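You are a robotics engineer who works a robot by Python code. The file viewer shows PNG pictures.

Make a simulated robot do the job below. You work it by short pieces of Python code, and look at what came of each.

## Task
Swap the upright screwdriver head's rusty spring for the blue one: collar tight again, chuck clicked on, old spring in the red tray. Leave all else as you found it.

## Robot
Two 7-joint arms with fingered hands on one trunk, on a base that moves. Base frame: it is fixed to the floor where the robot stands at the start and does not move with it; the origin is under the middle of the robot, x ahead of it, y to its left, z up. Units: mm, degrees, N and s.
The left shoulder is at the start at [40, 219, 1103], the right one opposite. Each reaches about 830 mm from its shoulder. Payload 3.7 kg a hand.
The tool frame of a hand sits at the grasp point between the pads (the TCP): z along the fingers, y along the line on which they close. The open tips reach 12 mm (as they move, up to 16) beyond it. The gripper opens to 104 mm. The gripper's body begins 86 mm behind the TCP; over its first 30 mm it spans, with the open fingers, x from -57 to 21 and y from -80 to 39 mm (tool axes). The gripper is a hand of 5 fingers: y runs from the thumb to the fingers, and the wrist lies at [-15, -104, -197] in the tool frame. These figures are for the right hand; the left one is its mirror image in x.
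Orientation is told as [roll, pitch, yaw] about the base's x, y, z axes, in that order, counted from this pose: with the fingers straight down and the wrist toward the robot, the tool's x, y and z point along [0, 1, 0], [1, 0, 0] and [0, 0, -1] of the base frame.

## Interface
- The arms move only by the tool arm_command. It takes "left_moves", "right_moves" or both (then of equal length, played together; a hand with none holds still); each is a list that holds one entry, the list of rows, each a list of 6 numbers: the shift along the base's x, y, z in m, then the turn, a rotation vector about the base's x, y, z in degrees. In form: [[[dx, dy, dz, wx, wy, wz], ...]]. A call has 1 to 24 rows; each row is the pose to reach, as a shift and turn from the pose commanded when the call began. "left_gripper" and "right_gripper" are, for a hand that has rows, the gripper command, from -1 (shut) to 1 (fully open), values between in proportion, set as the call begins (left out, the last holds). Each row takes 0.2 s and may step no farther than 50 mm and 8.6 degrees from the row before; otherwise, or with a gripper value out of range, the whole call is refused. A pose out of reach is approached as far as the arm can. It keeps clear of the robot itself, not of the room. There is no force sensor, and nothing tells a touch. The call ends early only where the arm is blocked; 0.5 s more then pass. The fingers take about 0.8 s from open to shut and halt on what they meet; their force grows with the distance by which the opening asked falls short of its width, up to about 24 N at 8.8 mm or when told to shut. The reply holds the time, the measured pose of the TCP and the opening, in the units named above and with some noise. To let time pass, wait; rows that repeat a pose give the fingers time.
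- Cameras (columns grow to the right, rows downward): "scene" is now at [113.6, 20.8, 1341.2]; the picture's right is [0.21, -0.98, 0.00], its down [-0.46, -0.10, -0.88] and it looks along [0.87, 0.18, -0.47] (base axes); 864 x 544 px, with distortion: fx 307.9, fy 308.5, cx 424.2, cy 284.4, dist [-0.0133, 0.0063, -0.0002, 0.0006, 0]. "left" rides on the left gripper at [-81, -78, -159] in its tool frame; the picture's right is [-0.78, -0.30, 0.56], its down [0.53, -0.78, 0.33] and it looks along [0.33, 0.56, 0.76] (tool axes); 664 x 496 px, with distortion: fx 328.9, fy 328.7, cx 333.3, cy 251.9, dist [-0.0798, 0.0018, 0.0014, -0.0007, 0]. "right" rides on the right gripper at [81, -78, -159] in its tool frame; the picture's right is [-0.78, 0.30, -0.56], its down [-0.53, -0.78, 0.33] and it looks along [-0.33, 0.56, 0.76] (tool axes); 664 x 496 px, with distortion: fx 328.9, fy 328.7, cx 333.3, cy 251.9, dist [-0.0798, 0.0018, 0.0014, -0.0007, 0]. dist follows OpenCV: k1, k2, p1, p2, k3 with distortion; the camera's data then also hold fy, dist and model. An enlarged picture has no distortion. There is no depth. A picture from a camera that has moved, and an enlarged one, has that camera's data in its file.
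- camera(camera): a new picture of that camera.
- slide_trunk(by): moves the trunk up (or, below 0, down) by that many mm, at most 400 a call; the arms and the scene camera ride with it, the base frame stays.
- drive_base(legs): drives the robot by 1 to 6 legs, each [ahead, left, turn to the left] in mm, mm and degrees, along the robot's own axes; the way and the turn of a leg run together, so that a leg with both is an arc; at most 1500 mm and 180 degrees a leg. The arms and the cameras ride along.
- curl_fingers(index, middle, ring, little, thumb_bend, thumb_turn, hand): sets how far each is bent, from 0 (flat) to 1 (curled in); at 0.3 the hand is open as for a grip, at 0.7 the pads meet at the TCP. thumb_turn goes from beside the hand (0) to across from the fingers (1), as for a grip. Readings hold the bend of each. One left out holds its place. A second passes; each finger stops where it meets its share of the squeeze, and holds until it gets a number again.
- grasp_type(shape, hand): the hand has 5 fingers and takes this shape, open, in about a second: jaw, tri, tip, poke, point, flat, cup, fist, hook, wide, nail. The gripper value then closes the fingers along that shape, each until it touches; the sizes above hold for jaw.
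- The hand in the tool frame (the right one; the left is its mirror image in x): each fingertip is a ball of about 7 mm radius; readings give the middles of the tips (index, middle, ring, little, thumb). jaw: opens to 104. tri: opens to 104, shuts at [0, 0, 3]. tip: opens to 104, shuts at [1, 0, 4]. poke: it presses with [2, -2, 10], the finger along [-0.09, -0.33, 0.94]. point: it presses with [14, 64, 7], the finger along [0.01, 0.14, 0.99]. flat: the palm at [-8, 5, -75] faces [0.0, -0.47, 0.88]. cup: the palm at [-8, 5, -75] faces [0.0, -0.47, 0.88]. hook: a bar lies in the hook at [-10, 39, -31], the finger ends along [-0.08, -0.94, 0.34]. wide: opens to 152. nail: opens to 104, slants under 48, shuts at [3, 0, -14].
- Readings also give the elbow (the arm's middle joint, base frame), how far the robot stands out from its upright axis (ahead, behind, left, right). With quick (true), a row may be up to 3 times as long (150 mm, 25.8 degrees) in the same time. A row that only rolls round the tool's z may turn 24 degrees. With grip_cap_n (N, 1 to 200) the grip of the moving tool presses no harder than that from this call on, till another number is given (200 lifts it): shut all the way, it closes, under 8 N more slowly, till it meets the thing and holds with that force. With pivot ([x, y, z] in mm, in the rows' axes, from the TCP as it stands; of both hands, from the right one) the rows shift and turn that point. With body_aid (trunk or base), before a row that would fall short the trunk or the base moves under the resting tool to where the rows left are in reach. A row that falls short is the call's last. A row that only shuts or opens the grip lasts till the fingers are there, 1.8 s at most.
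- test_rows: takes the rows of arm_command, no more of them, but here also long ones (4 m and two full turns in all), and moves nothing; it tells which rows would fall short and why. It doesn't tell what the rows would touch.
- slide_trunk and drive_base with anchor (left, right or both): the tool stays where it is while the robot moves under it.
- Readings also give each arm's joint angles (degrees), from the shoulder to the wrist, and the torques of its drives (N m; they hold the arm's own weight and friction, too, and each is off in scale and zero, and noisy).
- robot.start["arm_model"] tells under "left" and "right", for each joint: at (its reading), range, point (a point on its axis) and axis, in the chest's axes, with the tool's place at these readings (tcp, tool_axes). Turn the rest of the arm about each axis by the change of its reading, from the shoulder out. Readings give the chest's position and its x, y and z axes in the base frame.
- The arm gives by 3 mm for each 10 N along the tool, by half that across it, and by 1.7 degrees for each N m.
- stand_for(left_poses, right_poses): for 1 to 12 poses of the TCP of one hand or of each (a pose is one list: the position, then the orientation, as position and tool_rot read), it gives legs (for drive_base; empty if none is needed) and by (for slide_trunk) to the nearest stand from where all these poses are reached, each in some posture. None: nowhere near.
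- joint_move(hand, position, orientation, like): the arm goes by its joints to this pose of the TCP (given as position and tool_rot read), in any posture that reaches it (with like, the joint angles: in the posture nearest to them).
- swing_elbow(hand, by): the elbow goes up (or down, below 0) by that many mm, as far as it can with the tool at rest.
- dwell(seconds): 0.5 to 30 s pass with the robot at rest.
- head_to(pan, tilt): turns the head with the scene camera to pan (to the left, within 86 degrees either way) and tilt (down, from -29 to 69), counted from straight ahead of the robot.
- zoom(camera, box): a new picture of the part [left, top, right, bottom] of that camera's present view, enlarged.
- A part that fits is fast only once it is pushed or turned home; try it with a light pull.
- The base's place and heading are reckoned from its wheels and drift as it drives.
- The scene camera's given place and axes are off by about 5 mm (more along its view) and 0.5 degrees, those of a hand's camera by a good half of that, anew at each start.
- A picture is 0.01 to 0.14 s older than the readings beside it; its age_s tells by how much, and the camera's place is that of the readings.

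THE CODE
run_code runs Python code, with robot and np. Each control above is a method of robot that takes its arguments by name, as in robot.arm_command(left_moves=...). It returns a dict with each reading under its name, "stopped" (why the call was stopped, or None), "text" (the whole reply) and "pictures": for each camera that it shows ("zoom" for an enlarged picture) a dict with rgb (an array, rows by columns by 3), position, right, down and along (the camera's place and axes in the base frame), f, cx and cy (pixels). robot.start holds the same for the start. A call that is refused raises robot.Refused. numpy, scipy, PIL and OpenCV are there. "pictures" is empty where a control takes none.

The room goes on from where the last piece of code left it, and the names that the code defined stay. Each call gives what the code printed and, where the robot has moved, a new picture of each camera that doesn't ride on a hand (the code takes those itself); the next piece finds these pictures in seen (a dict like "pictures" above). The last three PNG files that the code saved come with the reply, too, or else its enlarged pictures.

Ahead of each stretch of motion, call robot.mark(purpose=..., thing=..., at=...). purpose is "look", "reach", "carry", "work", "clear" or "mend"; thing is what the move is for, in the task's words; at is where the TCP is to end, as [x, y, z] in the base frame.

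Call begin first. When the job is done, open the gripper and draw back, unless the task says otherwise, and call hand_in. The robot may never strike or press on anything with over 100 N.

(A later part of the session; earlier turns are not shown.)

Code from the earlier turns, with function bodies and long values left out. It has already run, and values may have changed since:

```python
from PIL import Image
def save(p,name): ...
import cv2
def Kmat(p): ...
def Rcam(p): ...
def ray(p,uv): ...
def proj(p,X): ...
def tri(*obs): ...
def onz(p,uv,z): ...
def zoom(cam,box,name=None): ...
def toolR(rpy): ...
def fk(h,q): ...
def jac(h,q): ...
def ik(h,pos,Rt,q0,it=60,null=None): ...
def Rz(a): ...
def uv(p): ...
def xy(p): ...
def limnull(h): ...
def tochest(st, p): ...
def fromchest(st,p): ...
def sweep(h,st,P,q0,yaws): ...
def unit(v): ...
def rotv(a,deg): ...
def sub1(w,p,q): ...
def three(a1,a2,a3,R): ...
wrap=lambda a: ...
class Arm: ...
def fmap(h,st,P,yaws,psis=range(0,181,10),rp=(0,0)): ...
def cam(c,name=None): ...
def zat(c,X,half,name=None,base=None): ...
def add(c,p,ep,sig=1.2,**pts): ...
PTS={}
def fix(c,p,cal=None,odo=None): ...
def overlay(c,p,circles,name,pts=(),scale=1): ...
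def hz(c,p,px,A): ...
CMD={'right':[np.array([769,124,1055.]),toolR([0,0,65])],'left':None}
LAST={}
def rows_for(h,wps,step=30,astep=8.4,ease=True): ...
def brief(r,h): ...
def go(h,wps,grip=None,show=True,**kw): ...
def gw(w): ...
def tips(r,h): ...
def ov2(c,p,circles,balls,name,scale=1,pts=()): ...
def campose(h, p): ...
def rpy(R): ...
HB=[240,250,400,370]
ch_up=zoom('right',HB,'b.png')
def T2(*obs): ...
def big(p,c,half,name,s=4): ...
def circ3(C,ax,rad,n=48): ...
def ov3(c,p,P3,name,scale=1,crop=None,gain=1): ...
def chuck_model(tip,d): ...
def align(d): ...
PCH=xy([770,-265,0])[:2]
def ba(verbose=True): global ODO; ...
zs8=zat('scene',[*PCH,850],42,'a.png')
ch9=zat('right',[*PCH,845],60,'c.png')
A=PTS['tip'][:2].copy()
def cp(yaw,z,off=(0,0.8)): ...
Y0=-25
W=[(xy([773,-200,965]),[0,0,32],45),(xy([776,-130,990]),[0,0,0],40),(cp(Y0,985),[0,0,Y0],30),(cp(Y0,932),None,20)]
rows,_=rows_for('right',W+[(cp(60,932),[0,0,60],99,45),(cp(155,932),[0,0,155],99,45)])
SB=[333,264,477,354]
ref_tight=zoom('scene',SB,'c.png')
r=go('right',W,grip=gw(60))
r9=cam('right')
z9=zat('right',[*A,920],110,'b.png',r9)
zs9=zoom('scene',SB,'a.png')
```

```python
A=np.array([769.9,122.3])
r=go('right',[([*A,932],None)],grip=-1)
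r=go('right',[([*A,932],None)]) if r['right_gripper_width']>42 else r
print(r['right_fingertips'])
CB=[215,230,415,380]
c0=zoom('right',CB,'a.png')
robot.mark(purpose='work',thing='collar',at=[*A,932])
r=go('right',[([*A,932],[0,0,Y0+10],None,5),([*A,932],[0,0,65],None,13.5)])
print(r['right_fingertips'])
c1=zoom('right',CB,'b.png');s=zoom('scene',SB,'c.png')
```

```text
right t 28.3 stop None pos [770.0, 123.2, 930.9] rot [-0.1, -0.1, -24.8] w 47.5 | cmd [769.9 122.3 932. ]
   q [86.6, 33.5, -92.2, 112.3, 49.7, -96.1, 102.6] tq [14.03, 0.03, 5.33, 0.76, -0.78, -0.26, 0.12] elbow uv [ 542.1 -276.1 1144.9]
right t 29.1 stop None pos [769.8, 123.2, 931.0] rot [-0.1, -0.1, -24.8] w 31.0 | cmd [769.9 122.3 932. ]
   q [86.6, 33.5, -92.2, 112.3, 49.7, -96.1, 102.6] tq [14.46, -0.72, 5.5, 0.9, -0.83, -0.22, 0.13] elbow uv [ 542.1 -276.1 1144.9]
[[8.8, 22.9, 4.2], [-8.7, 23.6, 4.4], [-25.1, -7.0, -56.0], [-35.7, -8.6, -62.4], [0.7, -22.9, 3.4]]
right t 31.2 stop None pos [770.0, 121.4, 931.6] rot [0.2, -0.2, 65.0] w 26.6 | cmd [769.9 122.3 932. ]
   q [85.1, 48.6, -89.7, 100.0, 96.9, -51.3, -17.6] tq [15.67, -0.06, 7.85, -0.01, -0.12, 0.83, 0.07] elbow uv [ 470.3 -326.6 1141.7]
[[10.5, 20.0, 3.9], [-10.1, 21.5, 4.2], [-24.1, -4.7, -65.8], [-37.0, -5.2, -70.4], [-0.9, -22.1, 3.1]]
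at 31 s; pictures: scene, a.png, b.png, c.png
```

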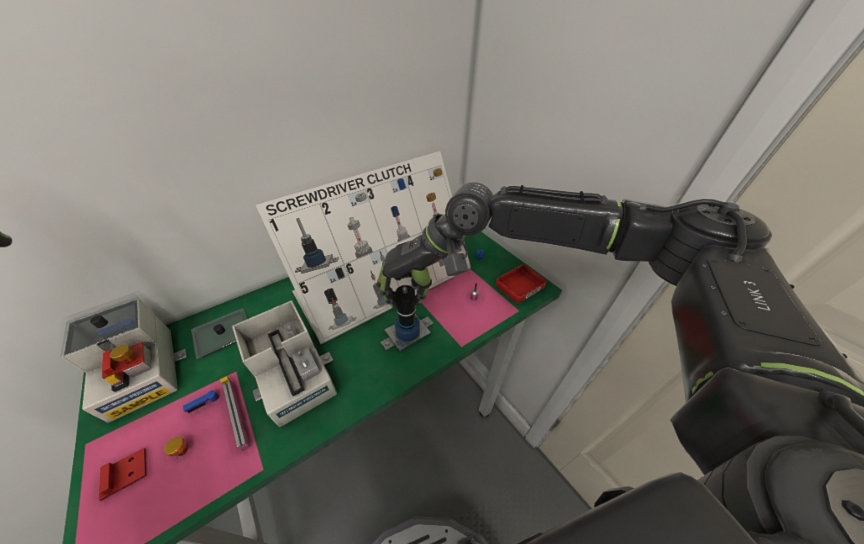

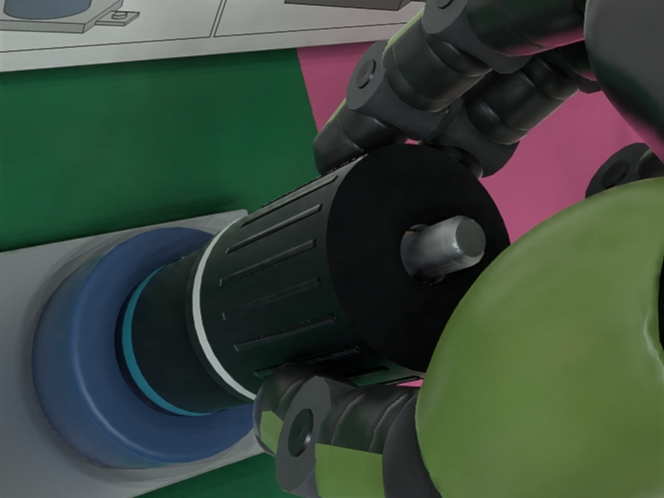

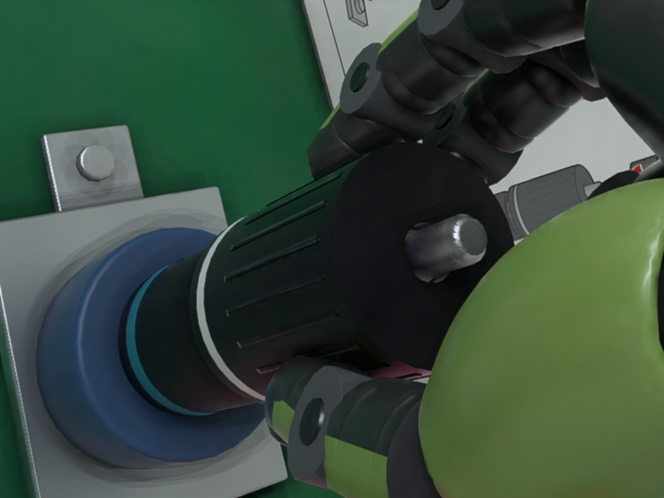

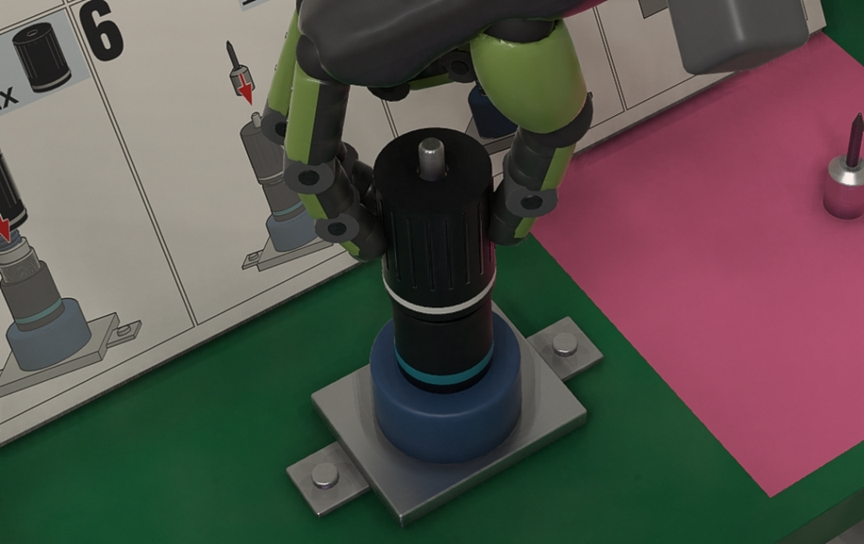

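```python
from scipy.ndimage import map_coordinates,gaussian_filter
def gray(p): return cv2.cvtColor(np.ascontiguousarray(p['rgb']),cv2.COLOR_RGB2GRAY).astype(np.float32)
def shift(ref,p,box,m=25):
    a=gray(ref)[box[1]:box[3],box[0]:box[2]];y0=max(box[1]-m,0);x0=max(box[0]-m,0);b=gray(p)[y0:box[3]+m,x0:box[2]+m]
    R=cv2.matchTemplate(b,a,cv2.TM_CCOEFF_NORMED);_,v,_,(x,y)=cv2.minMaxLoc(R)
    def sp(a,b,c):return 0.5*(a-c)/(a-2*b+c)
    try: return np.array([x+sp(*R[y,x-1:x+2])+x0-box[0],y+sp(*R[y-1:y+2,x])+y0-box[1]]),v
    except Exception: return np.array([x+x0-box[0],y+y0-box[1]],float),v
def sshift(p):
    return (shift(ref_tight,p,(283,430,375,520))[0]+shift(ref_tight,p,(525,310,605,380))[0])/2
def ringz(p,az=range(-40,41,4),zr=(890,925)):
    f=fix('scene',ref_tight);sh=sshift(p);g=gray(p);a0=np.degrees(np.arctan2(*(f['position'][:2]-A)[::-1]))
    zz=np.arange(*zr,.1);out=[]
    for a in az:
        t=np.radians(a0+a);u=proj(f,np.c_[np.full(len(zz),A[0]+18.9*np.cos(t)),np.full(len(zz),A[1]+18.9*np.sin(t)),zz])+sh
        v=map_coordinates(g,[u[:,1],u[:,0]],order=1);w=np.clip(v-0.6*v.max(),0,None);out.append((w@zz)/w.sum())
    return round(float(np.median(out)),2)
print(sshift(s),ringz(ref_tight),ringz(s),ringz(zs9,az=range(10,41,4)),ringz(ref_tight,az=range(10,41,4)))
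def ribs(c,p,z=918):
    f=fix(c,p);g=gaussian_filter(gray(p),.7);a0=np.degrees(np.arctan2(*(f['position'][:2]-A)[::-1]))
    aa=np.arange(-50,51,.5)+a0;zz=np.arange(z-8,z+18,.5);im=[]
    for z_ in zz[::-1]:
        u=proj(f,np.c_[A[0]+19*np.cos(np.radians(aa)),A[1]+19*np.sin(np.radians(aa)),np.full(len(aa),z_)]);im.append(map_coordinates(g,[u[:,1],u[:,0]],order=1))
    im=np.array(im);return np.clip((im-im.mean())/im.std()*45+110,0,255).astype(np.uint8)
Image.fromarray(np.vstack([ribs('right',c0),ribs('right',c1),ribs('scene',ref_tight),ribs('scene',s)])).resize((804,624)).save('a.png')
```

```text
[1.7 3.5] 902.03 902.07 902.18 902.13
at 31 s; pictures: a.png
```

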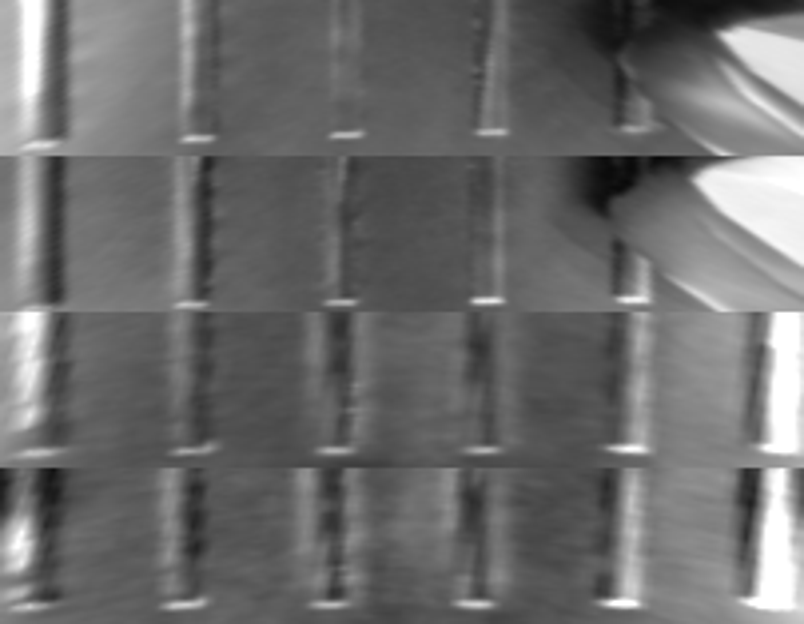

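```python
r=go('right',[([*A,932],[0,0,146],None,13.5)])
print(r['right_fingertips'])
c2=zoom('right',CB,'b.png');s=zoom('scene',SB,'c.png')
print(sshift(s),ringz(s))
Image.fromarray(np.vstack([ribs('right',c1),ribs('right',c2),ribs('scene',ref_tight),ribs('scene',s)])).resize((804,624)).save('a.png')
```

```text
right t 33.0 stop None pos [772.2, 123.3, 932.1] rot [-0.1, -0.2, 146.4] w 28.4 | cmd [769.9 122.3 932. ]
   q [83.5, 23.3, -83.8, 59.2, 118.3, -102.3, -107.0] tq [16.66, 0.75, 4.42, 1.09, 0.48, -1.08, 0.17] elbow uv [ 571.1 -231.6 1133.1]
[[9.2, 20.1, 3.7], [-9.6, 22.1, 4.2], [-24.1, -4.7, -65.8], [-37.0, -5.2, -70.4], [-0.2, -22.0, 2.9]]
[4.2 4.2] 902.23
at 33 s; pictures: scene, b.png, c.png, a.png
```

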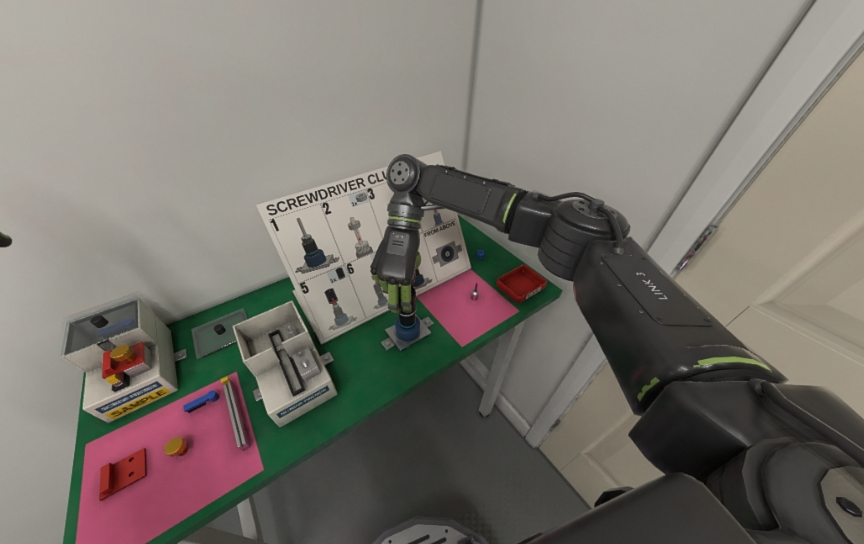

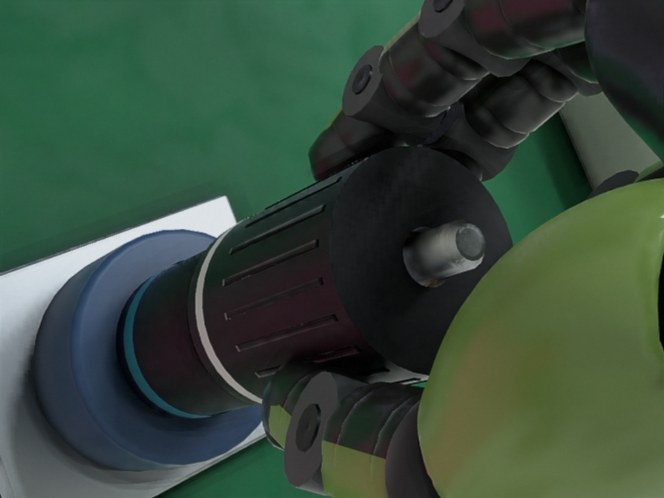

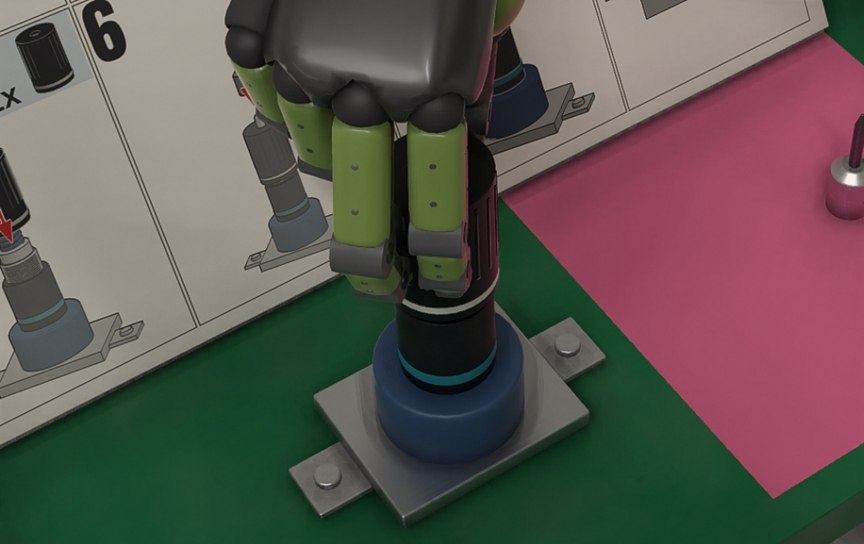

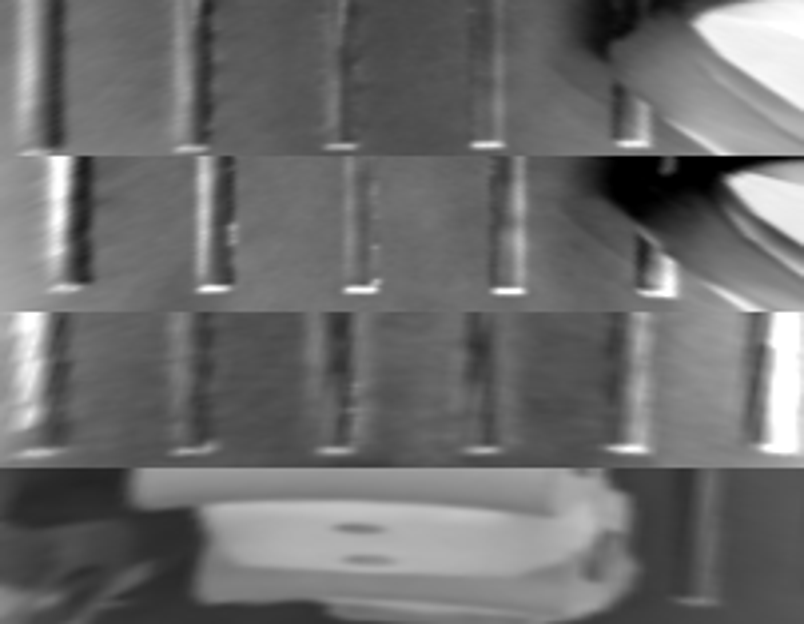

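```python
def grip(h,g,**kw): return go(h,[(CMD[h][0],None)],grip=g,show=False,**kw)
def roll(y,st=20,show=False,h='right'):
    y0=rpy(CMD[h][1])[2];p=CMD[h][0];n=int(np.ceil(abs(y-y0)/st-1e-6));R=CMD[h][1]
    return go(h,[(p,Rz((y-y0)*i/n)@R,None,24) for i in range(1,n+1)],show=show)
turned=171
r=grip('right',gw(50));print(r['right_gripper_width'],r['clock'])
r=roll(-30,22.5,True)
s=zoom('scene',SB,'a.png');print(sshift(s),ringz(s,az=range(10,41,4)))
c3=zoom('right',CB,'b.png')
```

```text
50.5 34.5
right t 36.8 stop None pos [770.6, 121.5, 931.9] rot [0.3, -0.1, -29.9] w 50.5 | cmd [769.9 122.3 932. ]
   q [87.5, 32.4, -92.5, 111.4, 51.3, -98.7, 107.2] tq [14.82, -0.52, 5.24, 0.61, -0.85, -0.34, 0.09] elbow uv [ 543.6 -270.4 1143.9]
[ 4.1 -5.3] 903.08
at 37 s; pictures: scene, a.png, b.png
```

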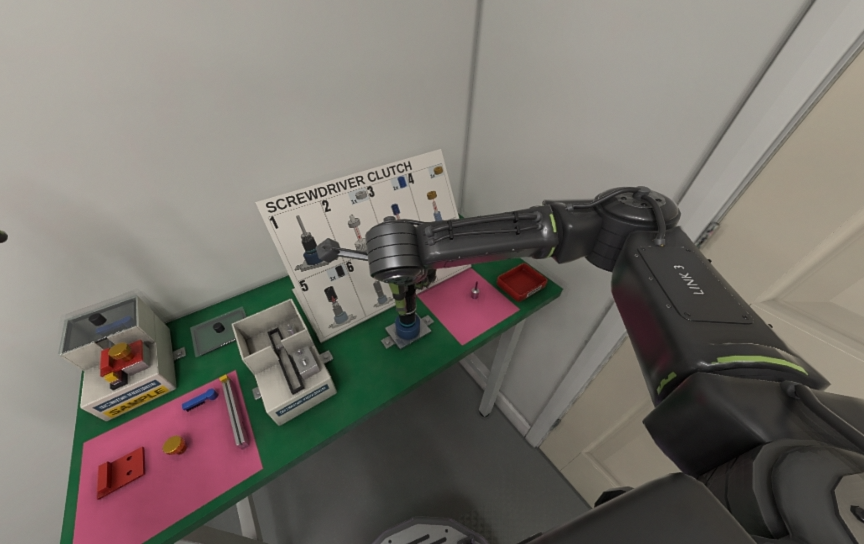

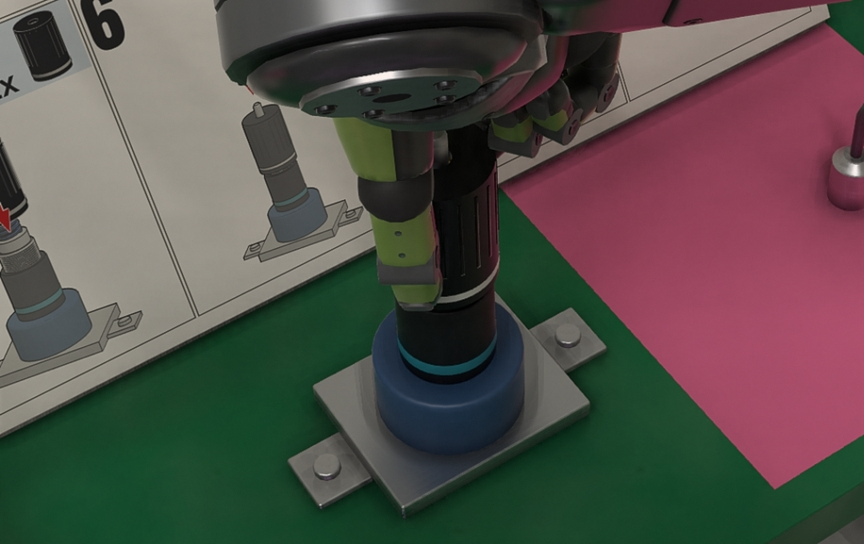

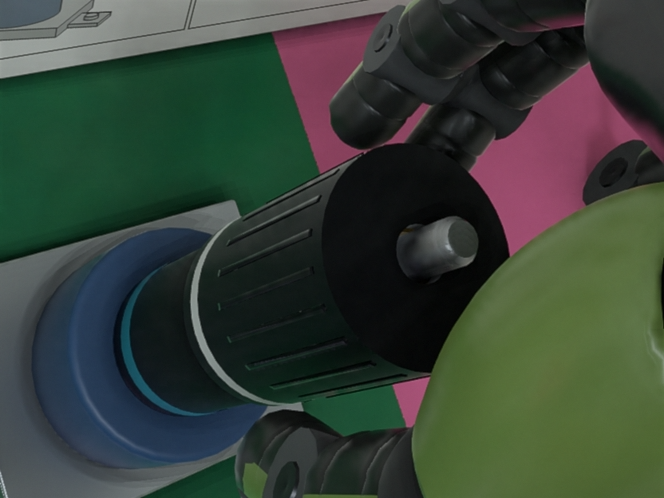

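```python
def stroke(y,dz,st=20,h='right'):
    y0=rpy(CMD[h][1])[2];p=CMD[h][0];n=int(np.ceil(abs(y-y0)/st-1e-6));R=CMD[h][1]
    return go(h,[(p+[0,0,dz*i/n],Rz((y-y0)*i/n)@R,None,24) for i in range(1,n+1)])
r=grip('right',-1);print(r['right_gripper_width'],r['clock'])
c4=zoom('right',CB,'a.png')
try:
    r=stroke(150,3,15)
except robot.Refused as e:
    print('refused',e);r=stroke(150,3,8.4)
turned+=180
c5=zoom('right',CB,'b.png');s=zoom('scene',SB,'c.png');print(sshift(s),ringz(s,az=range(36,61,3)),ringz(ref_tight,az=range(36,61,3)))
```

```text
32.1 38.1
right t 41.0 stop None pos [771.1, 123.6, 933.6] rot [0.0, -0.4, 150.1] w 26.4 | cmd [769.9 122.3 935. ]
   q [84.8, 22.1, -84.8, 57.9, 119.0, -104.5, -110.1] tq [18.0, -0.45, 4.75, 1.65, 1.34, -1.44, 0.21] elbow uv [ 576.5 -225.1 1135.1]
[ 3.9 -2.4] 903.28 902.18
at 41 s; pictures: scene, a.png, b.png, c.png
```

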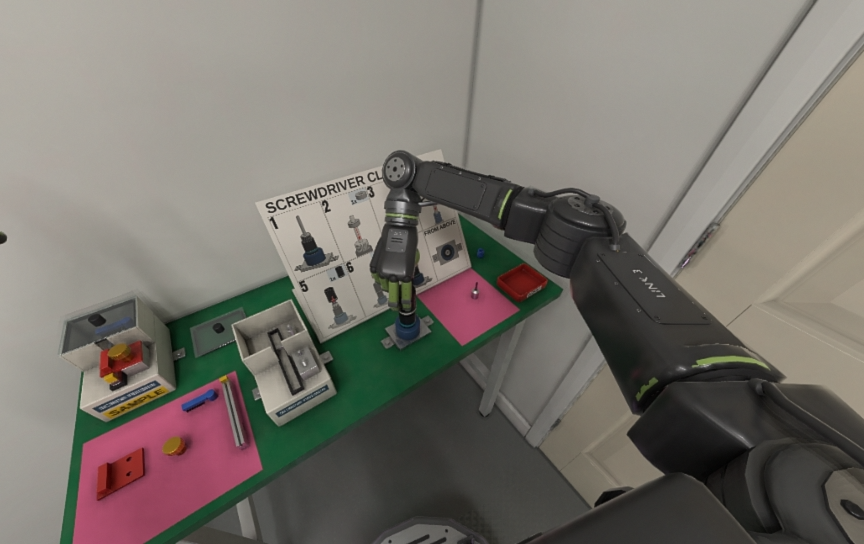

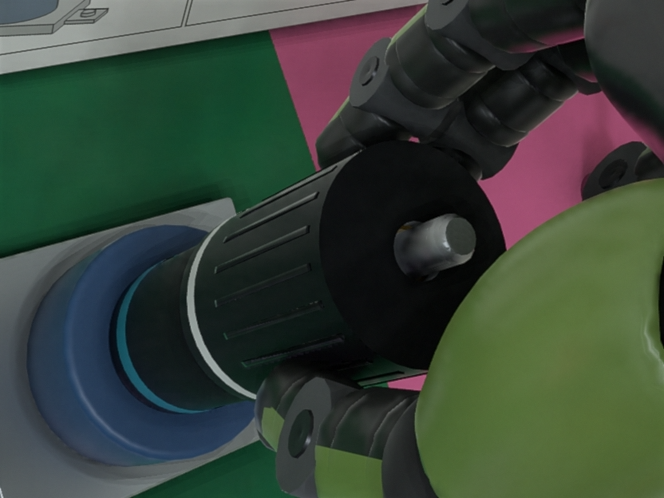

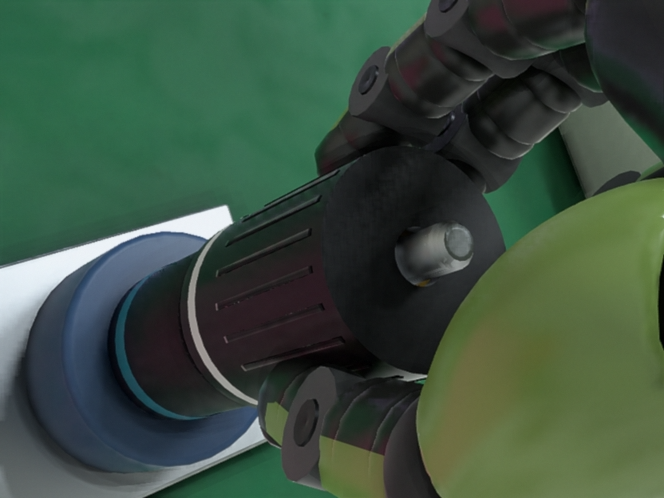

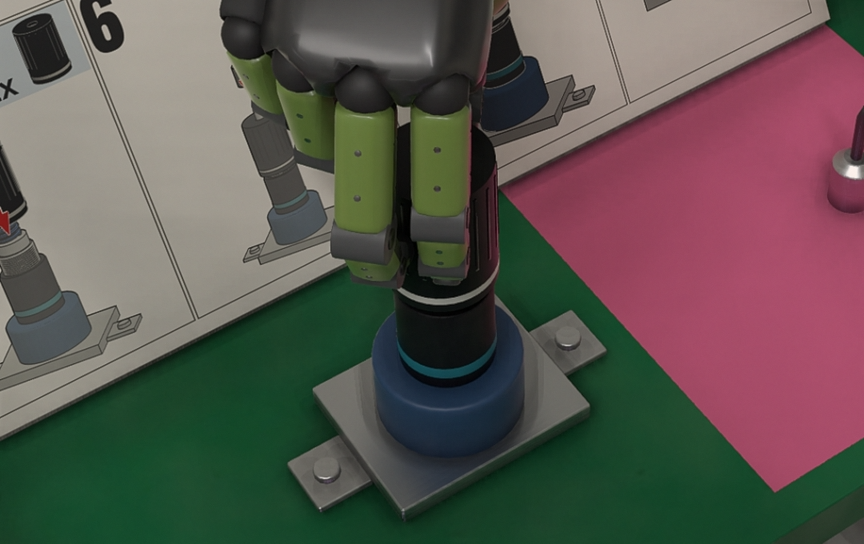

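```python
def rings(c,p,az,zw=(893,930),sh=None):
    f=fix(c,p);g=p['rgb'].astype(float);a0=np.degrees(np.arctan2(*(f['position'][:2]-A)[::-1]));out=[]
    W_=g.min(2);T_=(g[...,1]+g[...,2])/2-g[...,0]
    for a in az:
        t=np.radians(a0+a);o=[]
        for im,rad,zr in((W_,18.9,zw),(T_,16.0,(865,880))):
            zz=np.arange(*zr,.1);u=proj(f,np.c_[np.full(len(zz),A[0]+rad*np.cos(t)),np.full(len(zz),A[1]+rad*np.sin(t)),zz])
            v=map_coordinates(im,[u[:,1],u[:,0]],order=1);w=np.clip(v-0.6*v.max(),0,None);o.append((w@zz)/w.sum())
        out.append(o)
    o=np.array(out);return np.round([np.median(o[:,0]),np.median(o[:,1]),np.median(o[:,0]-o[:,1])],2).tolist()
AZ=range(-25,16,4)
for n,c in(('c0',c0),('c1',c1),('c2',c2),('c3',c3),('c4',c4),('c5',c5)):print(n,rings('right',c,AZ,(893,908)))
print(rings('scene',ref_tight,range(-40,41,4)),rings('scene',s,range(10,51,4),(893,908)))
def unscrew_once(z):
    global turned
    grip('right',gw(50));p=CMD['right'][0];stroke(-30,z-p[2],22.5)
    grip('right',-1);ca=zoom('right',CB);stroke(150,3,15);turned+=180
    cb=zoom('right',CB,'b.png');s=zoom('scene',SB,'c.png')
    print(turned,rings('right',ca,AZ,(893,912)),rings('right',cb,AZ,(893,912)),ringz(s,az=range(36,61,3)))
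    return cb
c6=unscrew_once(933)
```

```text
c0 [902.53, 871.17, 31.16]
c1 [900.55, 870.58, 29.85]
code34:9: RuntimeWarning: invalid value encountered in scalar divide
  v=map_coordinates(im,[u[:,1],u[:,0]],order=1);w=np.clip(v-0.6*v.max(),0,None);o.append((w@zz)/w.sum())
c2 [902.73, nan, nan]
c3 [903.0, 871.35, 31.62]
c4 [901.28, 871.39, 30.12]
c5 [902.9, nan, nan]
[902.02, 868.92, 33.2] [903.56, 866.83, 36.67]
right t 45.0 stop None pos [770.2, 123.8, 931.5] rot [0.0, 0.0, -30.0] w 50.2 | cmd [769.9 122.3 933. ]
   q [89.0, 31.9, -93.6, 111.1, 52.6, -98.5, 107.6] tq [14.21, -0.76, 5.17, 0.52, -0.84, -0.25, 0.12] elbow uv [ 546.  -269.3 1149.1]
right t 50.5 stop None pos [770.8, 122.6, 934.5] rot [-0.2, -0.3, 150.0] w 25.3 | cmd [769.9 122.3 936. ]
   q [84.5, 22.1, -84.4, 58.2, 118.6, -104.5, -109.9] tq [18.97, -0.18, 4.95, 1.55, 1.4, -1.69, 0.24] elbow uv [ 576.4 -225.9 1132.9]
531 [901.8, 871.7, 30.18] [906.25, nan, nan] 903.96
at 50 s; pictures: scene, b.png, c.png
```

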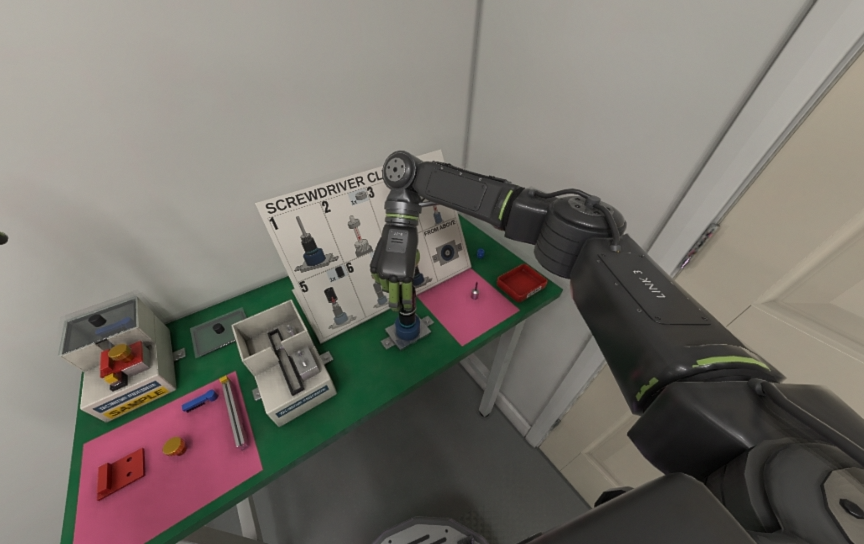

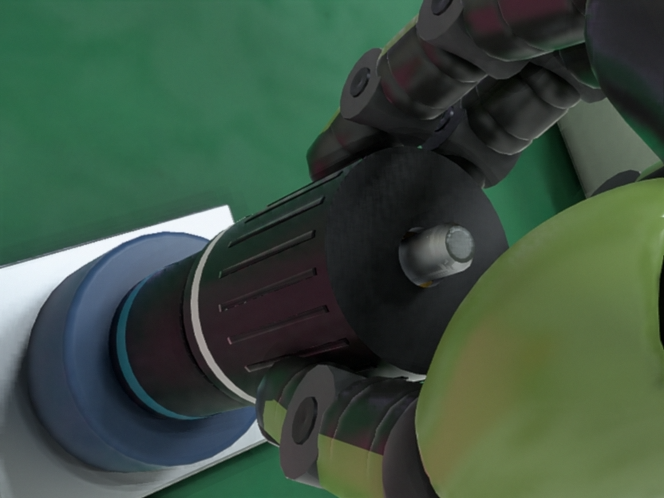

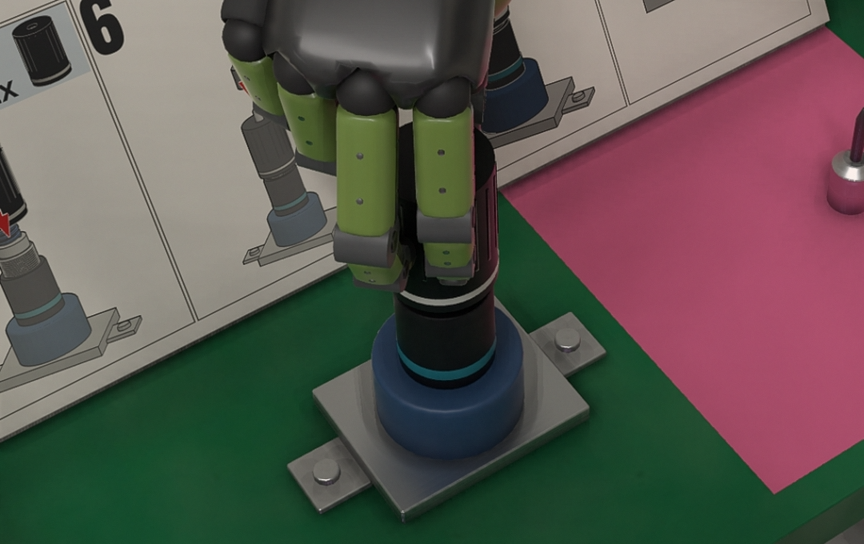

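```python
def unscrew_once(z):
    global turned
    grip('right',gw(50));p=CMD['right'][0];stroke(-30,z-p[2],22.5)
    grip('right',-1);r=stroke(150,3,15);turned+=180
    cb=zoom('right',CB,'b.png');s=zoom('scene',SB,'c.png')
    zz=ringz(s,az=range(36,61,3));print('turned',turned,'ring',zz)
    return zz,cb
prev=903.96
for k in range(2):
    zz,c6=unscrew_once(933.5+.6*k)
    if zz-prev>1.4 or zz-prev<0.15:break
    prev=zz
```

```text
right t 54.6 stop None pos [770.2, 122.6, 933.9] rot [-0.1, 0.0, -29.8] w 50.7 | cmd [769.9 122.3 933.5]
   q [89.5, 32.0, -94.0, 111.1, 52.9, -98.1, 107.6] tq [14.47, -0.61, 5.55, 0.31, -0.81, -0.22, 0.04] elbow uv [ 544.6 -269.2 1151.5]
right t 59.2 stop None pos [771.6, 123.6, 935.3] rot [0.1, -0.4, 149.9] w 25.0 | cmd [769.9 122.3 936.5]
   q [85.9, 22.1, -86.2, 58.0, 120.4, -104.1, -109.9] tq [19.61, 0.33, 4.75, 0.75, 0.76, -1.45, 0.24] elbow uv [ 577.  -228.  1134.1]
turned 711 ring 905.34
right t 63.3 stop None pos [769.9, 122.1, 935.2] rot [0.2, -0.1, -29.9] w 50.3 | cmd [769.9 122.3 934.1]
   q [94.4, 31.3, -101.0, 111.1, 55.4, -93.5, 111.1] tq [15.07, -0.08, 5.43, -0.14, -0.63, -0.41, 0.03] elbow uv [ 545.9 -264.8 1178.9]
right t 68.2 stop None pos [770.7, 122.6, 935.5] rot [0.1, -0.3, 150.2] w 26.2 | cmd [769.9 122.3 937.1]
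   q [86.8, 22.2, -89.3, 58.1, 122.2, -102.7, -111.0] tq [19.18, 0.75, 4.91, 0.44, 0.91, -1.6, 0.21] elbow uv [ 576.1 -227.7 1147.5]
turned 891 ring 905.19
at 68 s; pictures: scene, b.png, c.png
```

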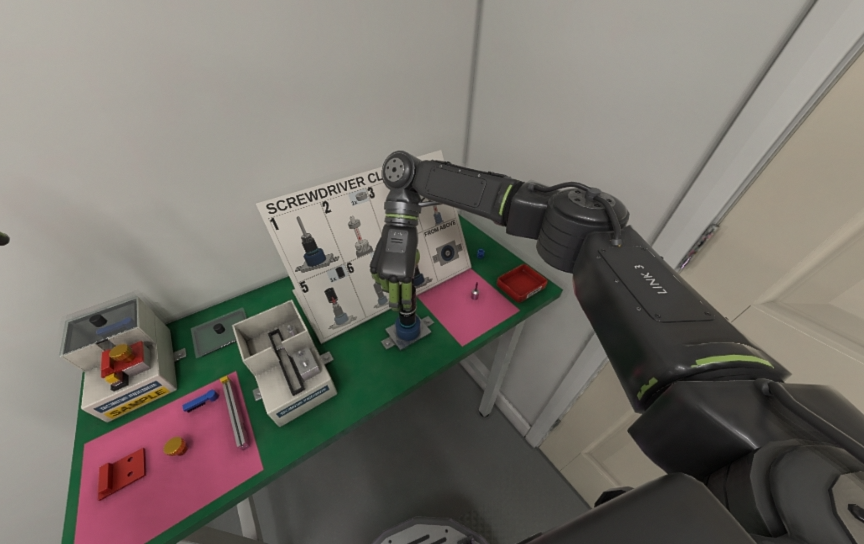

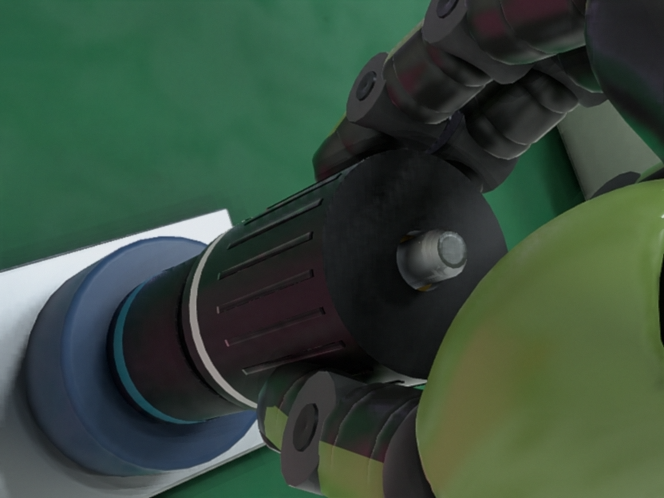

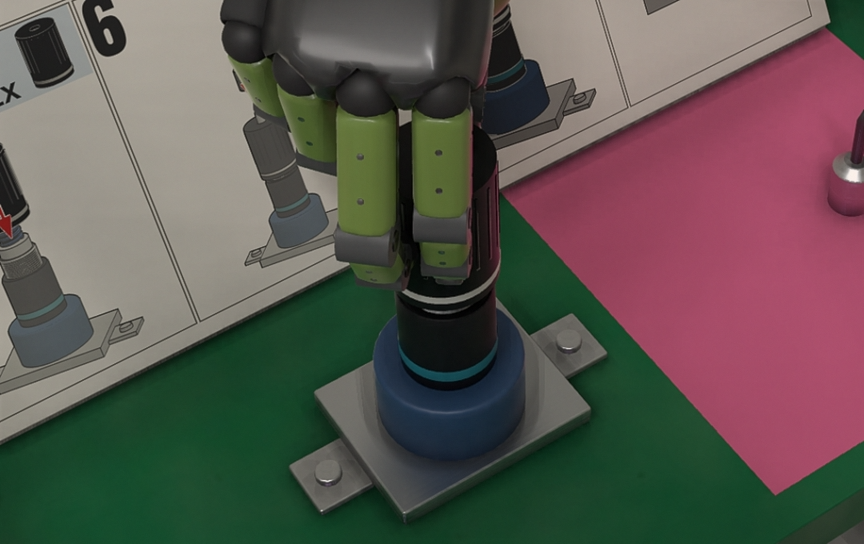

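```python
s=zoom('scene',SB);print(ringz(s,az=range(-30,41,3),zr=(900,908)),ringz(ref_tight,az=range(-30,41,3),zr=(897,908)))
def unscrew_once(z,exp):
    global turned
    grip('right',gw(50));p=CMD['right'][0];stroke(-30,z-p[2],22.5)
    grip('right',-1);r=stroke(150,3,15);turned+=180
    cb=zoom('right',CB,'b.png');s=zoom('scene',SB,'c.png')
    zz=ringz(s,az=range(-30,41,3),zr=(exp-4,exp+5));print('turned',turned,'ring',zz)
    return zz,cb
zz,c7=unscrew_once(934.7,905.9)
```

```text
905.54 902.08
right t 72.0 stop None pos [771.4, 122.9, 936.0] rot [0.2, 0.0, -30.3] w 50.0 | cmd [769.9 122.3 934.7]
   q [92.9, 31.8, -98.7, 111.3, 54.9, -95.0, 110.4] tq [13.97, -0.71, 5.19, 0.15, -0.69, -0.41, 0.08] elbow uv [ 545.1 -266.7 1173.4]
right t 76.3 stop None pos [770.1, 123.7, 936.7] rot [-0.1, -0.1, 150.1] w 25.4 | cmd [769.9 122.3 937.7]
   q [88.9, 22.3, -92.2, 58.5, 124.7, -101.7, -111.5] tq [18.34, 0.43, 4.79, 0.51, 0.71, -1.26, 0.15] elbow uv [ 581.2 -228.5 1148.2]
turned 1071 ring 907.24
at 76 s; pictures: scene, b.png, c.png
```

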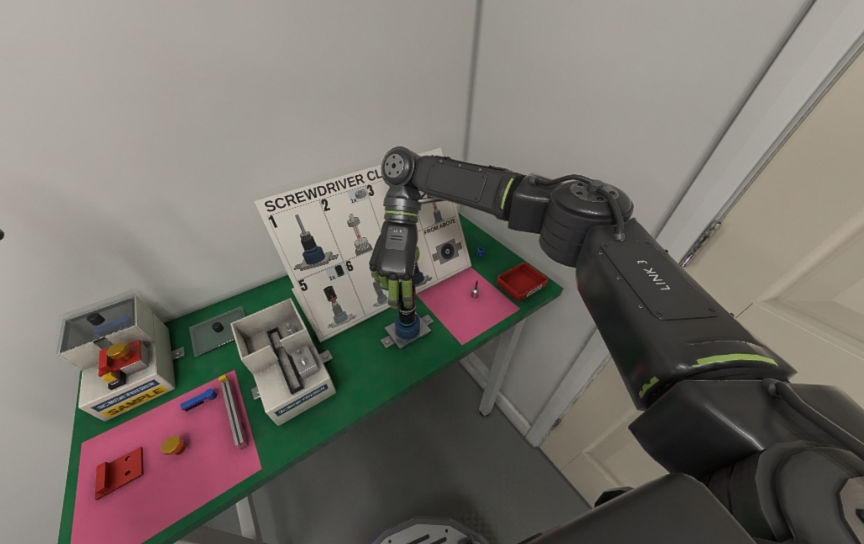

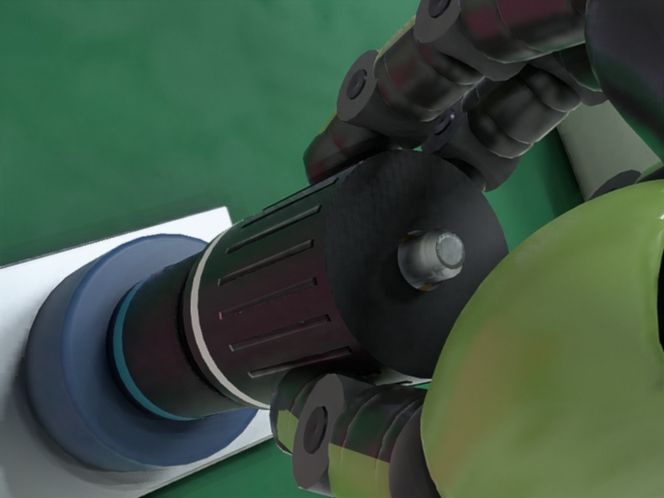

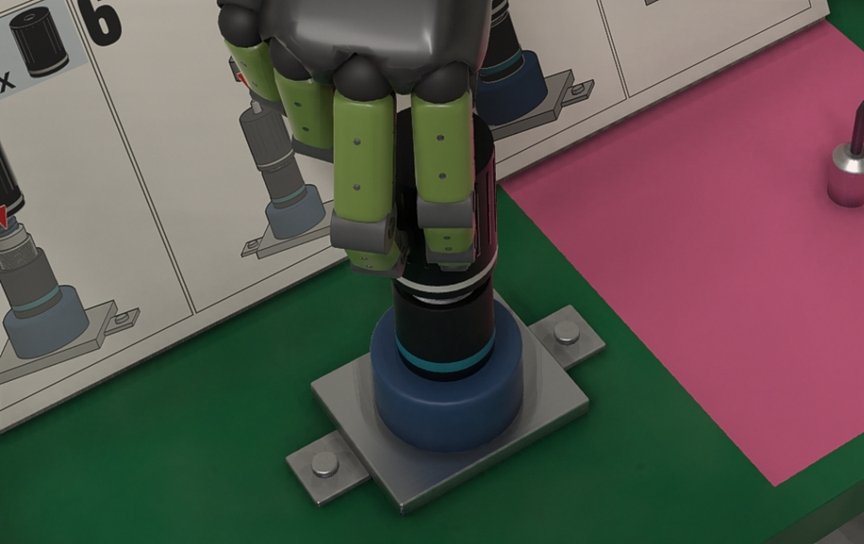

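```python
def sres(p):
    f0=fix('scene',ref_tight);f=fix('scene',p);o=[]
    for n,box in(('bL',(283,430,375,520)),('bR',(525,310,605,380))):
        o.append(proj(f0,PTS[n])+shift(ref_tight,p,box)[0]-proj(f,PTS[n]))
    return np.mean(o,0)
def ringz(p,az=range(-30,41,3),zr=(890,925)):
    f=fix('scene',p);sh=sres(p);g=gray(p);a0=np.degrees(np.arctan2(*(f['position'][:2]-A)[::-1]))
    zz=np.arange(*zr,.1);out=[]
    for a in az:
        t=np.radians(a0+a);u=proj(f,np.c_[np.full(len(zz),A[0]+18.9*np.cos(t)),np.full(len(zz),A[1]+18.9*np.sin(t)),zz])+sh
        v=map_coordinates(g,[u[:,1],u[:,0]],order=1);w=np.clip(v-0.6*v.max(),0,None);out.append((w@zz)/w.sum())
    return round(float(np.median(out)),2)
s2=zoom('scene',SB);print(sres(s),ringz(s,zr=(902,909)),sres(s2),ringz(s2,zr=(903,911)),s['position'],s2['position'])
c7=zoom('right',CB)
Image.fromarray(np.hstack([(255*(c['rgb'][130:440,170:520]/255.)**.6).astype(np.uint8) for c in(c5,c6,c7)])).save('a.png')
Image.fromarray(np.hstack([(255*(c['rgb'][230:400,370:520]/255.)**.6).astype(np.uint8) for c in(ref_tight,s,s2)])).resize((1350,510),Image.BICUBIC).save('b.png')
```

```text
[0.4 0.2] 905.75 [0.5 0.2] 906.48 [ 380.   221.6 1373. ] [ 379.6  220.6 1367.6]
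at 76 s; pictures: a.png, b.png
```

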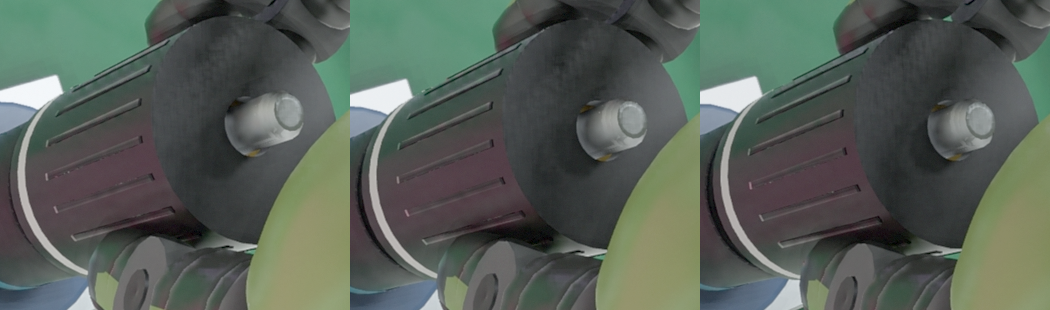

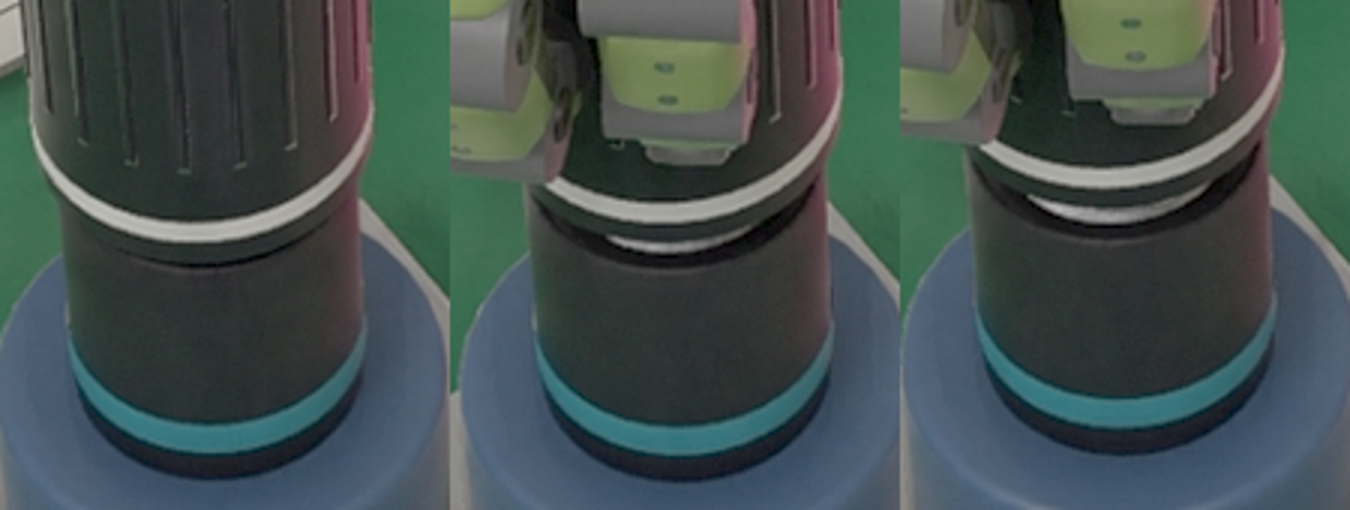

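```python
for k in range(2):
    exp=902.05+1.5*(turned+180)/360
    zz,c7=unscrew_once(932+1.5*turned/360-.7,exp+.5);print('expected',exp)
    if abs(zz-exp)>0.7:break
```

```text
right t 80.7 stop None pos [770.6, 122.0, 935.6] rot [-0.2, 0.0, -29.9] w 50.6 | cmd [769.9 122.3 935.8]
   q [95.6, 31.4, -101.0, 111.2, 56.8, -93.7, 110.8] tq [14.18, -0.78, 5.28, -0.19, -0.77, -0.31, 0.03] elbow uv [ 548.  -265.1 1182.1]
right t 85.3 stop None pos [771.7, 124.1, 937.6] rot [0.2, -0.3, 149.9] w 26.7 | cmd [769.9 122.3 938.8]
   q [87.6, 22.1, -90.1, 57.9, 123.0, -102.6, -111.0] tq [20.39, 0.05, 5.25, 0.34, 0.86, -1.34, 0.27] elbow uv [ 578.6 -225.  1144.9]
turned 1251 ring 907.2
expected 907.2624999999999
right t 89.8 stop None pos [770.8, 122.3, 937.1] rot [0.1, -0.2, -30.0] w 50.2 | cmd [769.9 122.3 936.5]
   q [95.5, 31.6, -100.5, 111.6, 56.4, -94.2, 110.9] tq [14.81, -0.76, 5.3, -0.28, -0.66, -0.43, 0.02] elbow uv [ 544.9 -266.7 1178.7]
right t 94.0 stop None pos [770.4, 123.4, 938.7] rot [-0.4, -0.6, 150.2] w 25.1 | cmd [769.9 122.3 939.5]
   q [87.3, 22.4, -89.7, 58.3, 123.0, -102.4, -111.1] tq [17.63, 0.43, 4.26, 0.36, 0.75, -1.73, 0.23] elbow uv [ 574.4 -227.8 1150.3]
turned 1431 ring 907.96
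expected 908.0124999999999
at 94 s; pictures: scene, b.png, c.png
```

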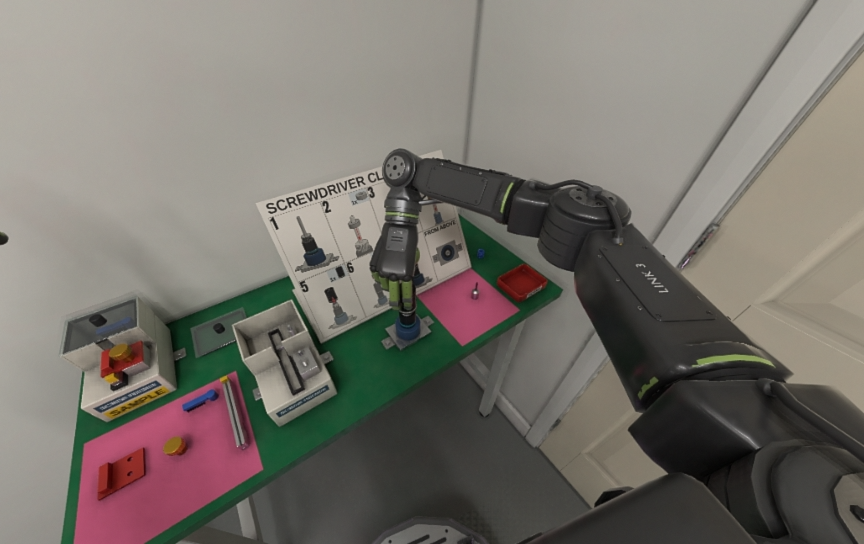

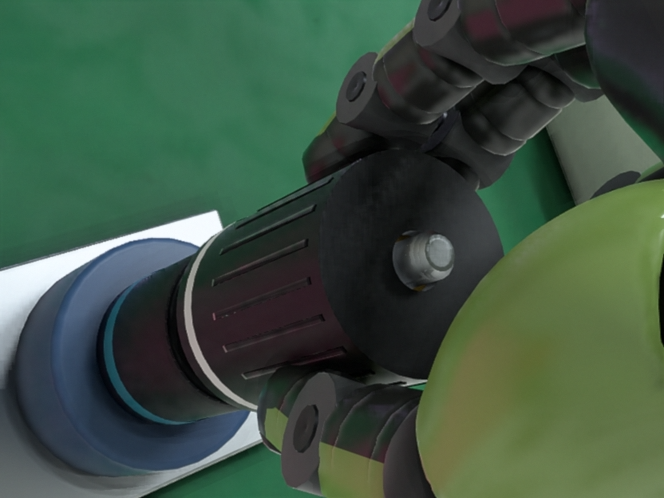

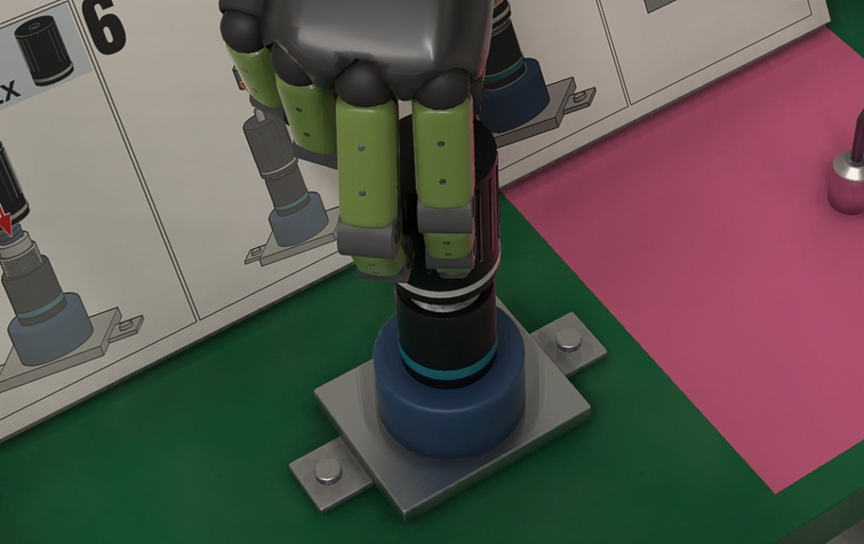

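```python
for k in range(4):
    exp=902.05+1.5*(turned+180)/360
    zz,c7=unscrew_once(932+1.5*turned/360-.7,exp+.5);print('expected',exp)
    if abs(zz-exp)>0.6 or LAST['r']['stopped']:break
```

```text
right t 98.6 stop None pos [769.1, 123.4, 935.9] rot [0.0, 0.0, -29.9] w 50.0 | cmd [769.9 122.3 937.3]
   q [97.7, 30.9, -102.9, 111.3, 58.1, -92.6, 111.8] tq [14.23, 0.14, 5.08, 0.02, -0.79, -0.27, 0.06] elbow uv [ 545.7 -263.6 1188.2]
right t 104.0 stop None pos [770.8, 122.4, 942.0] rot [0.1, -0.4, 150.0] w 27.8 | cmd [769.9 122.3 940.3]
   q [88.1, 22.2, -89.7, 58.0, 123.4, -103.3, -110.5] tq [17.43, -0.33, 4.37, 1.19, 0.77, -0.84, 0.12] elbow uv [ 579.9 -226.2 1145.6]
turned 1611 ring 910.8
expected 908.7624999999999
at 104 s; pictures: scene, b.png, c.png
```

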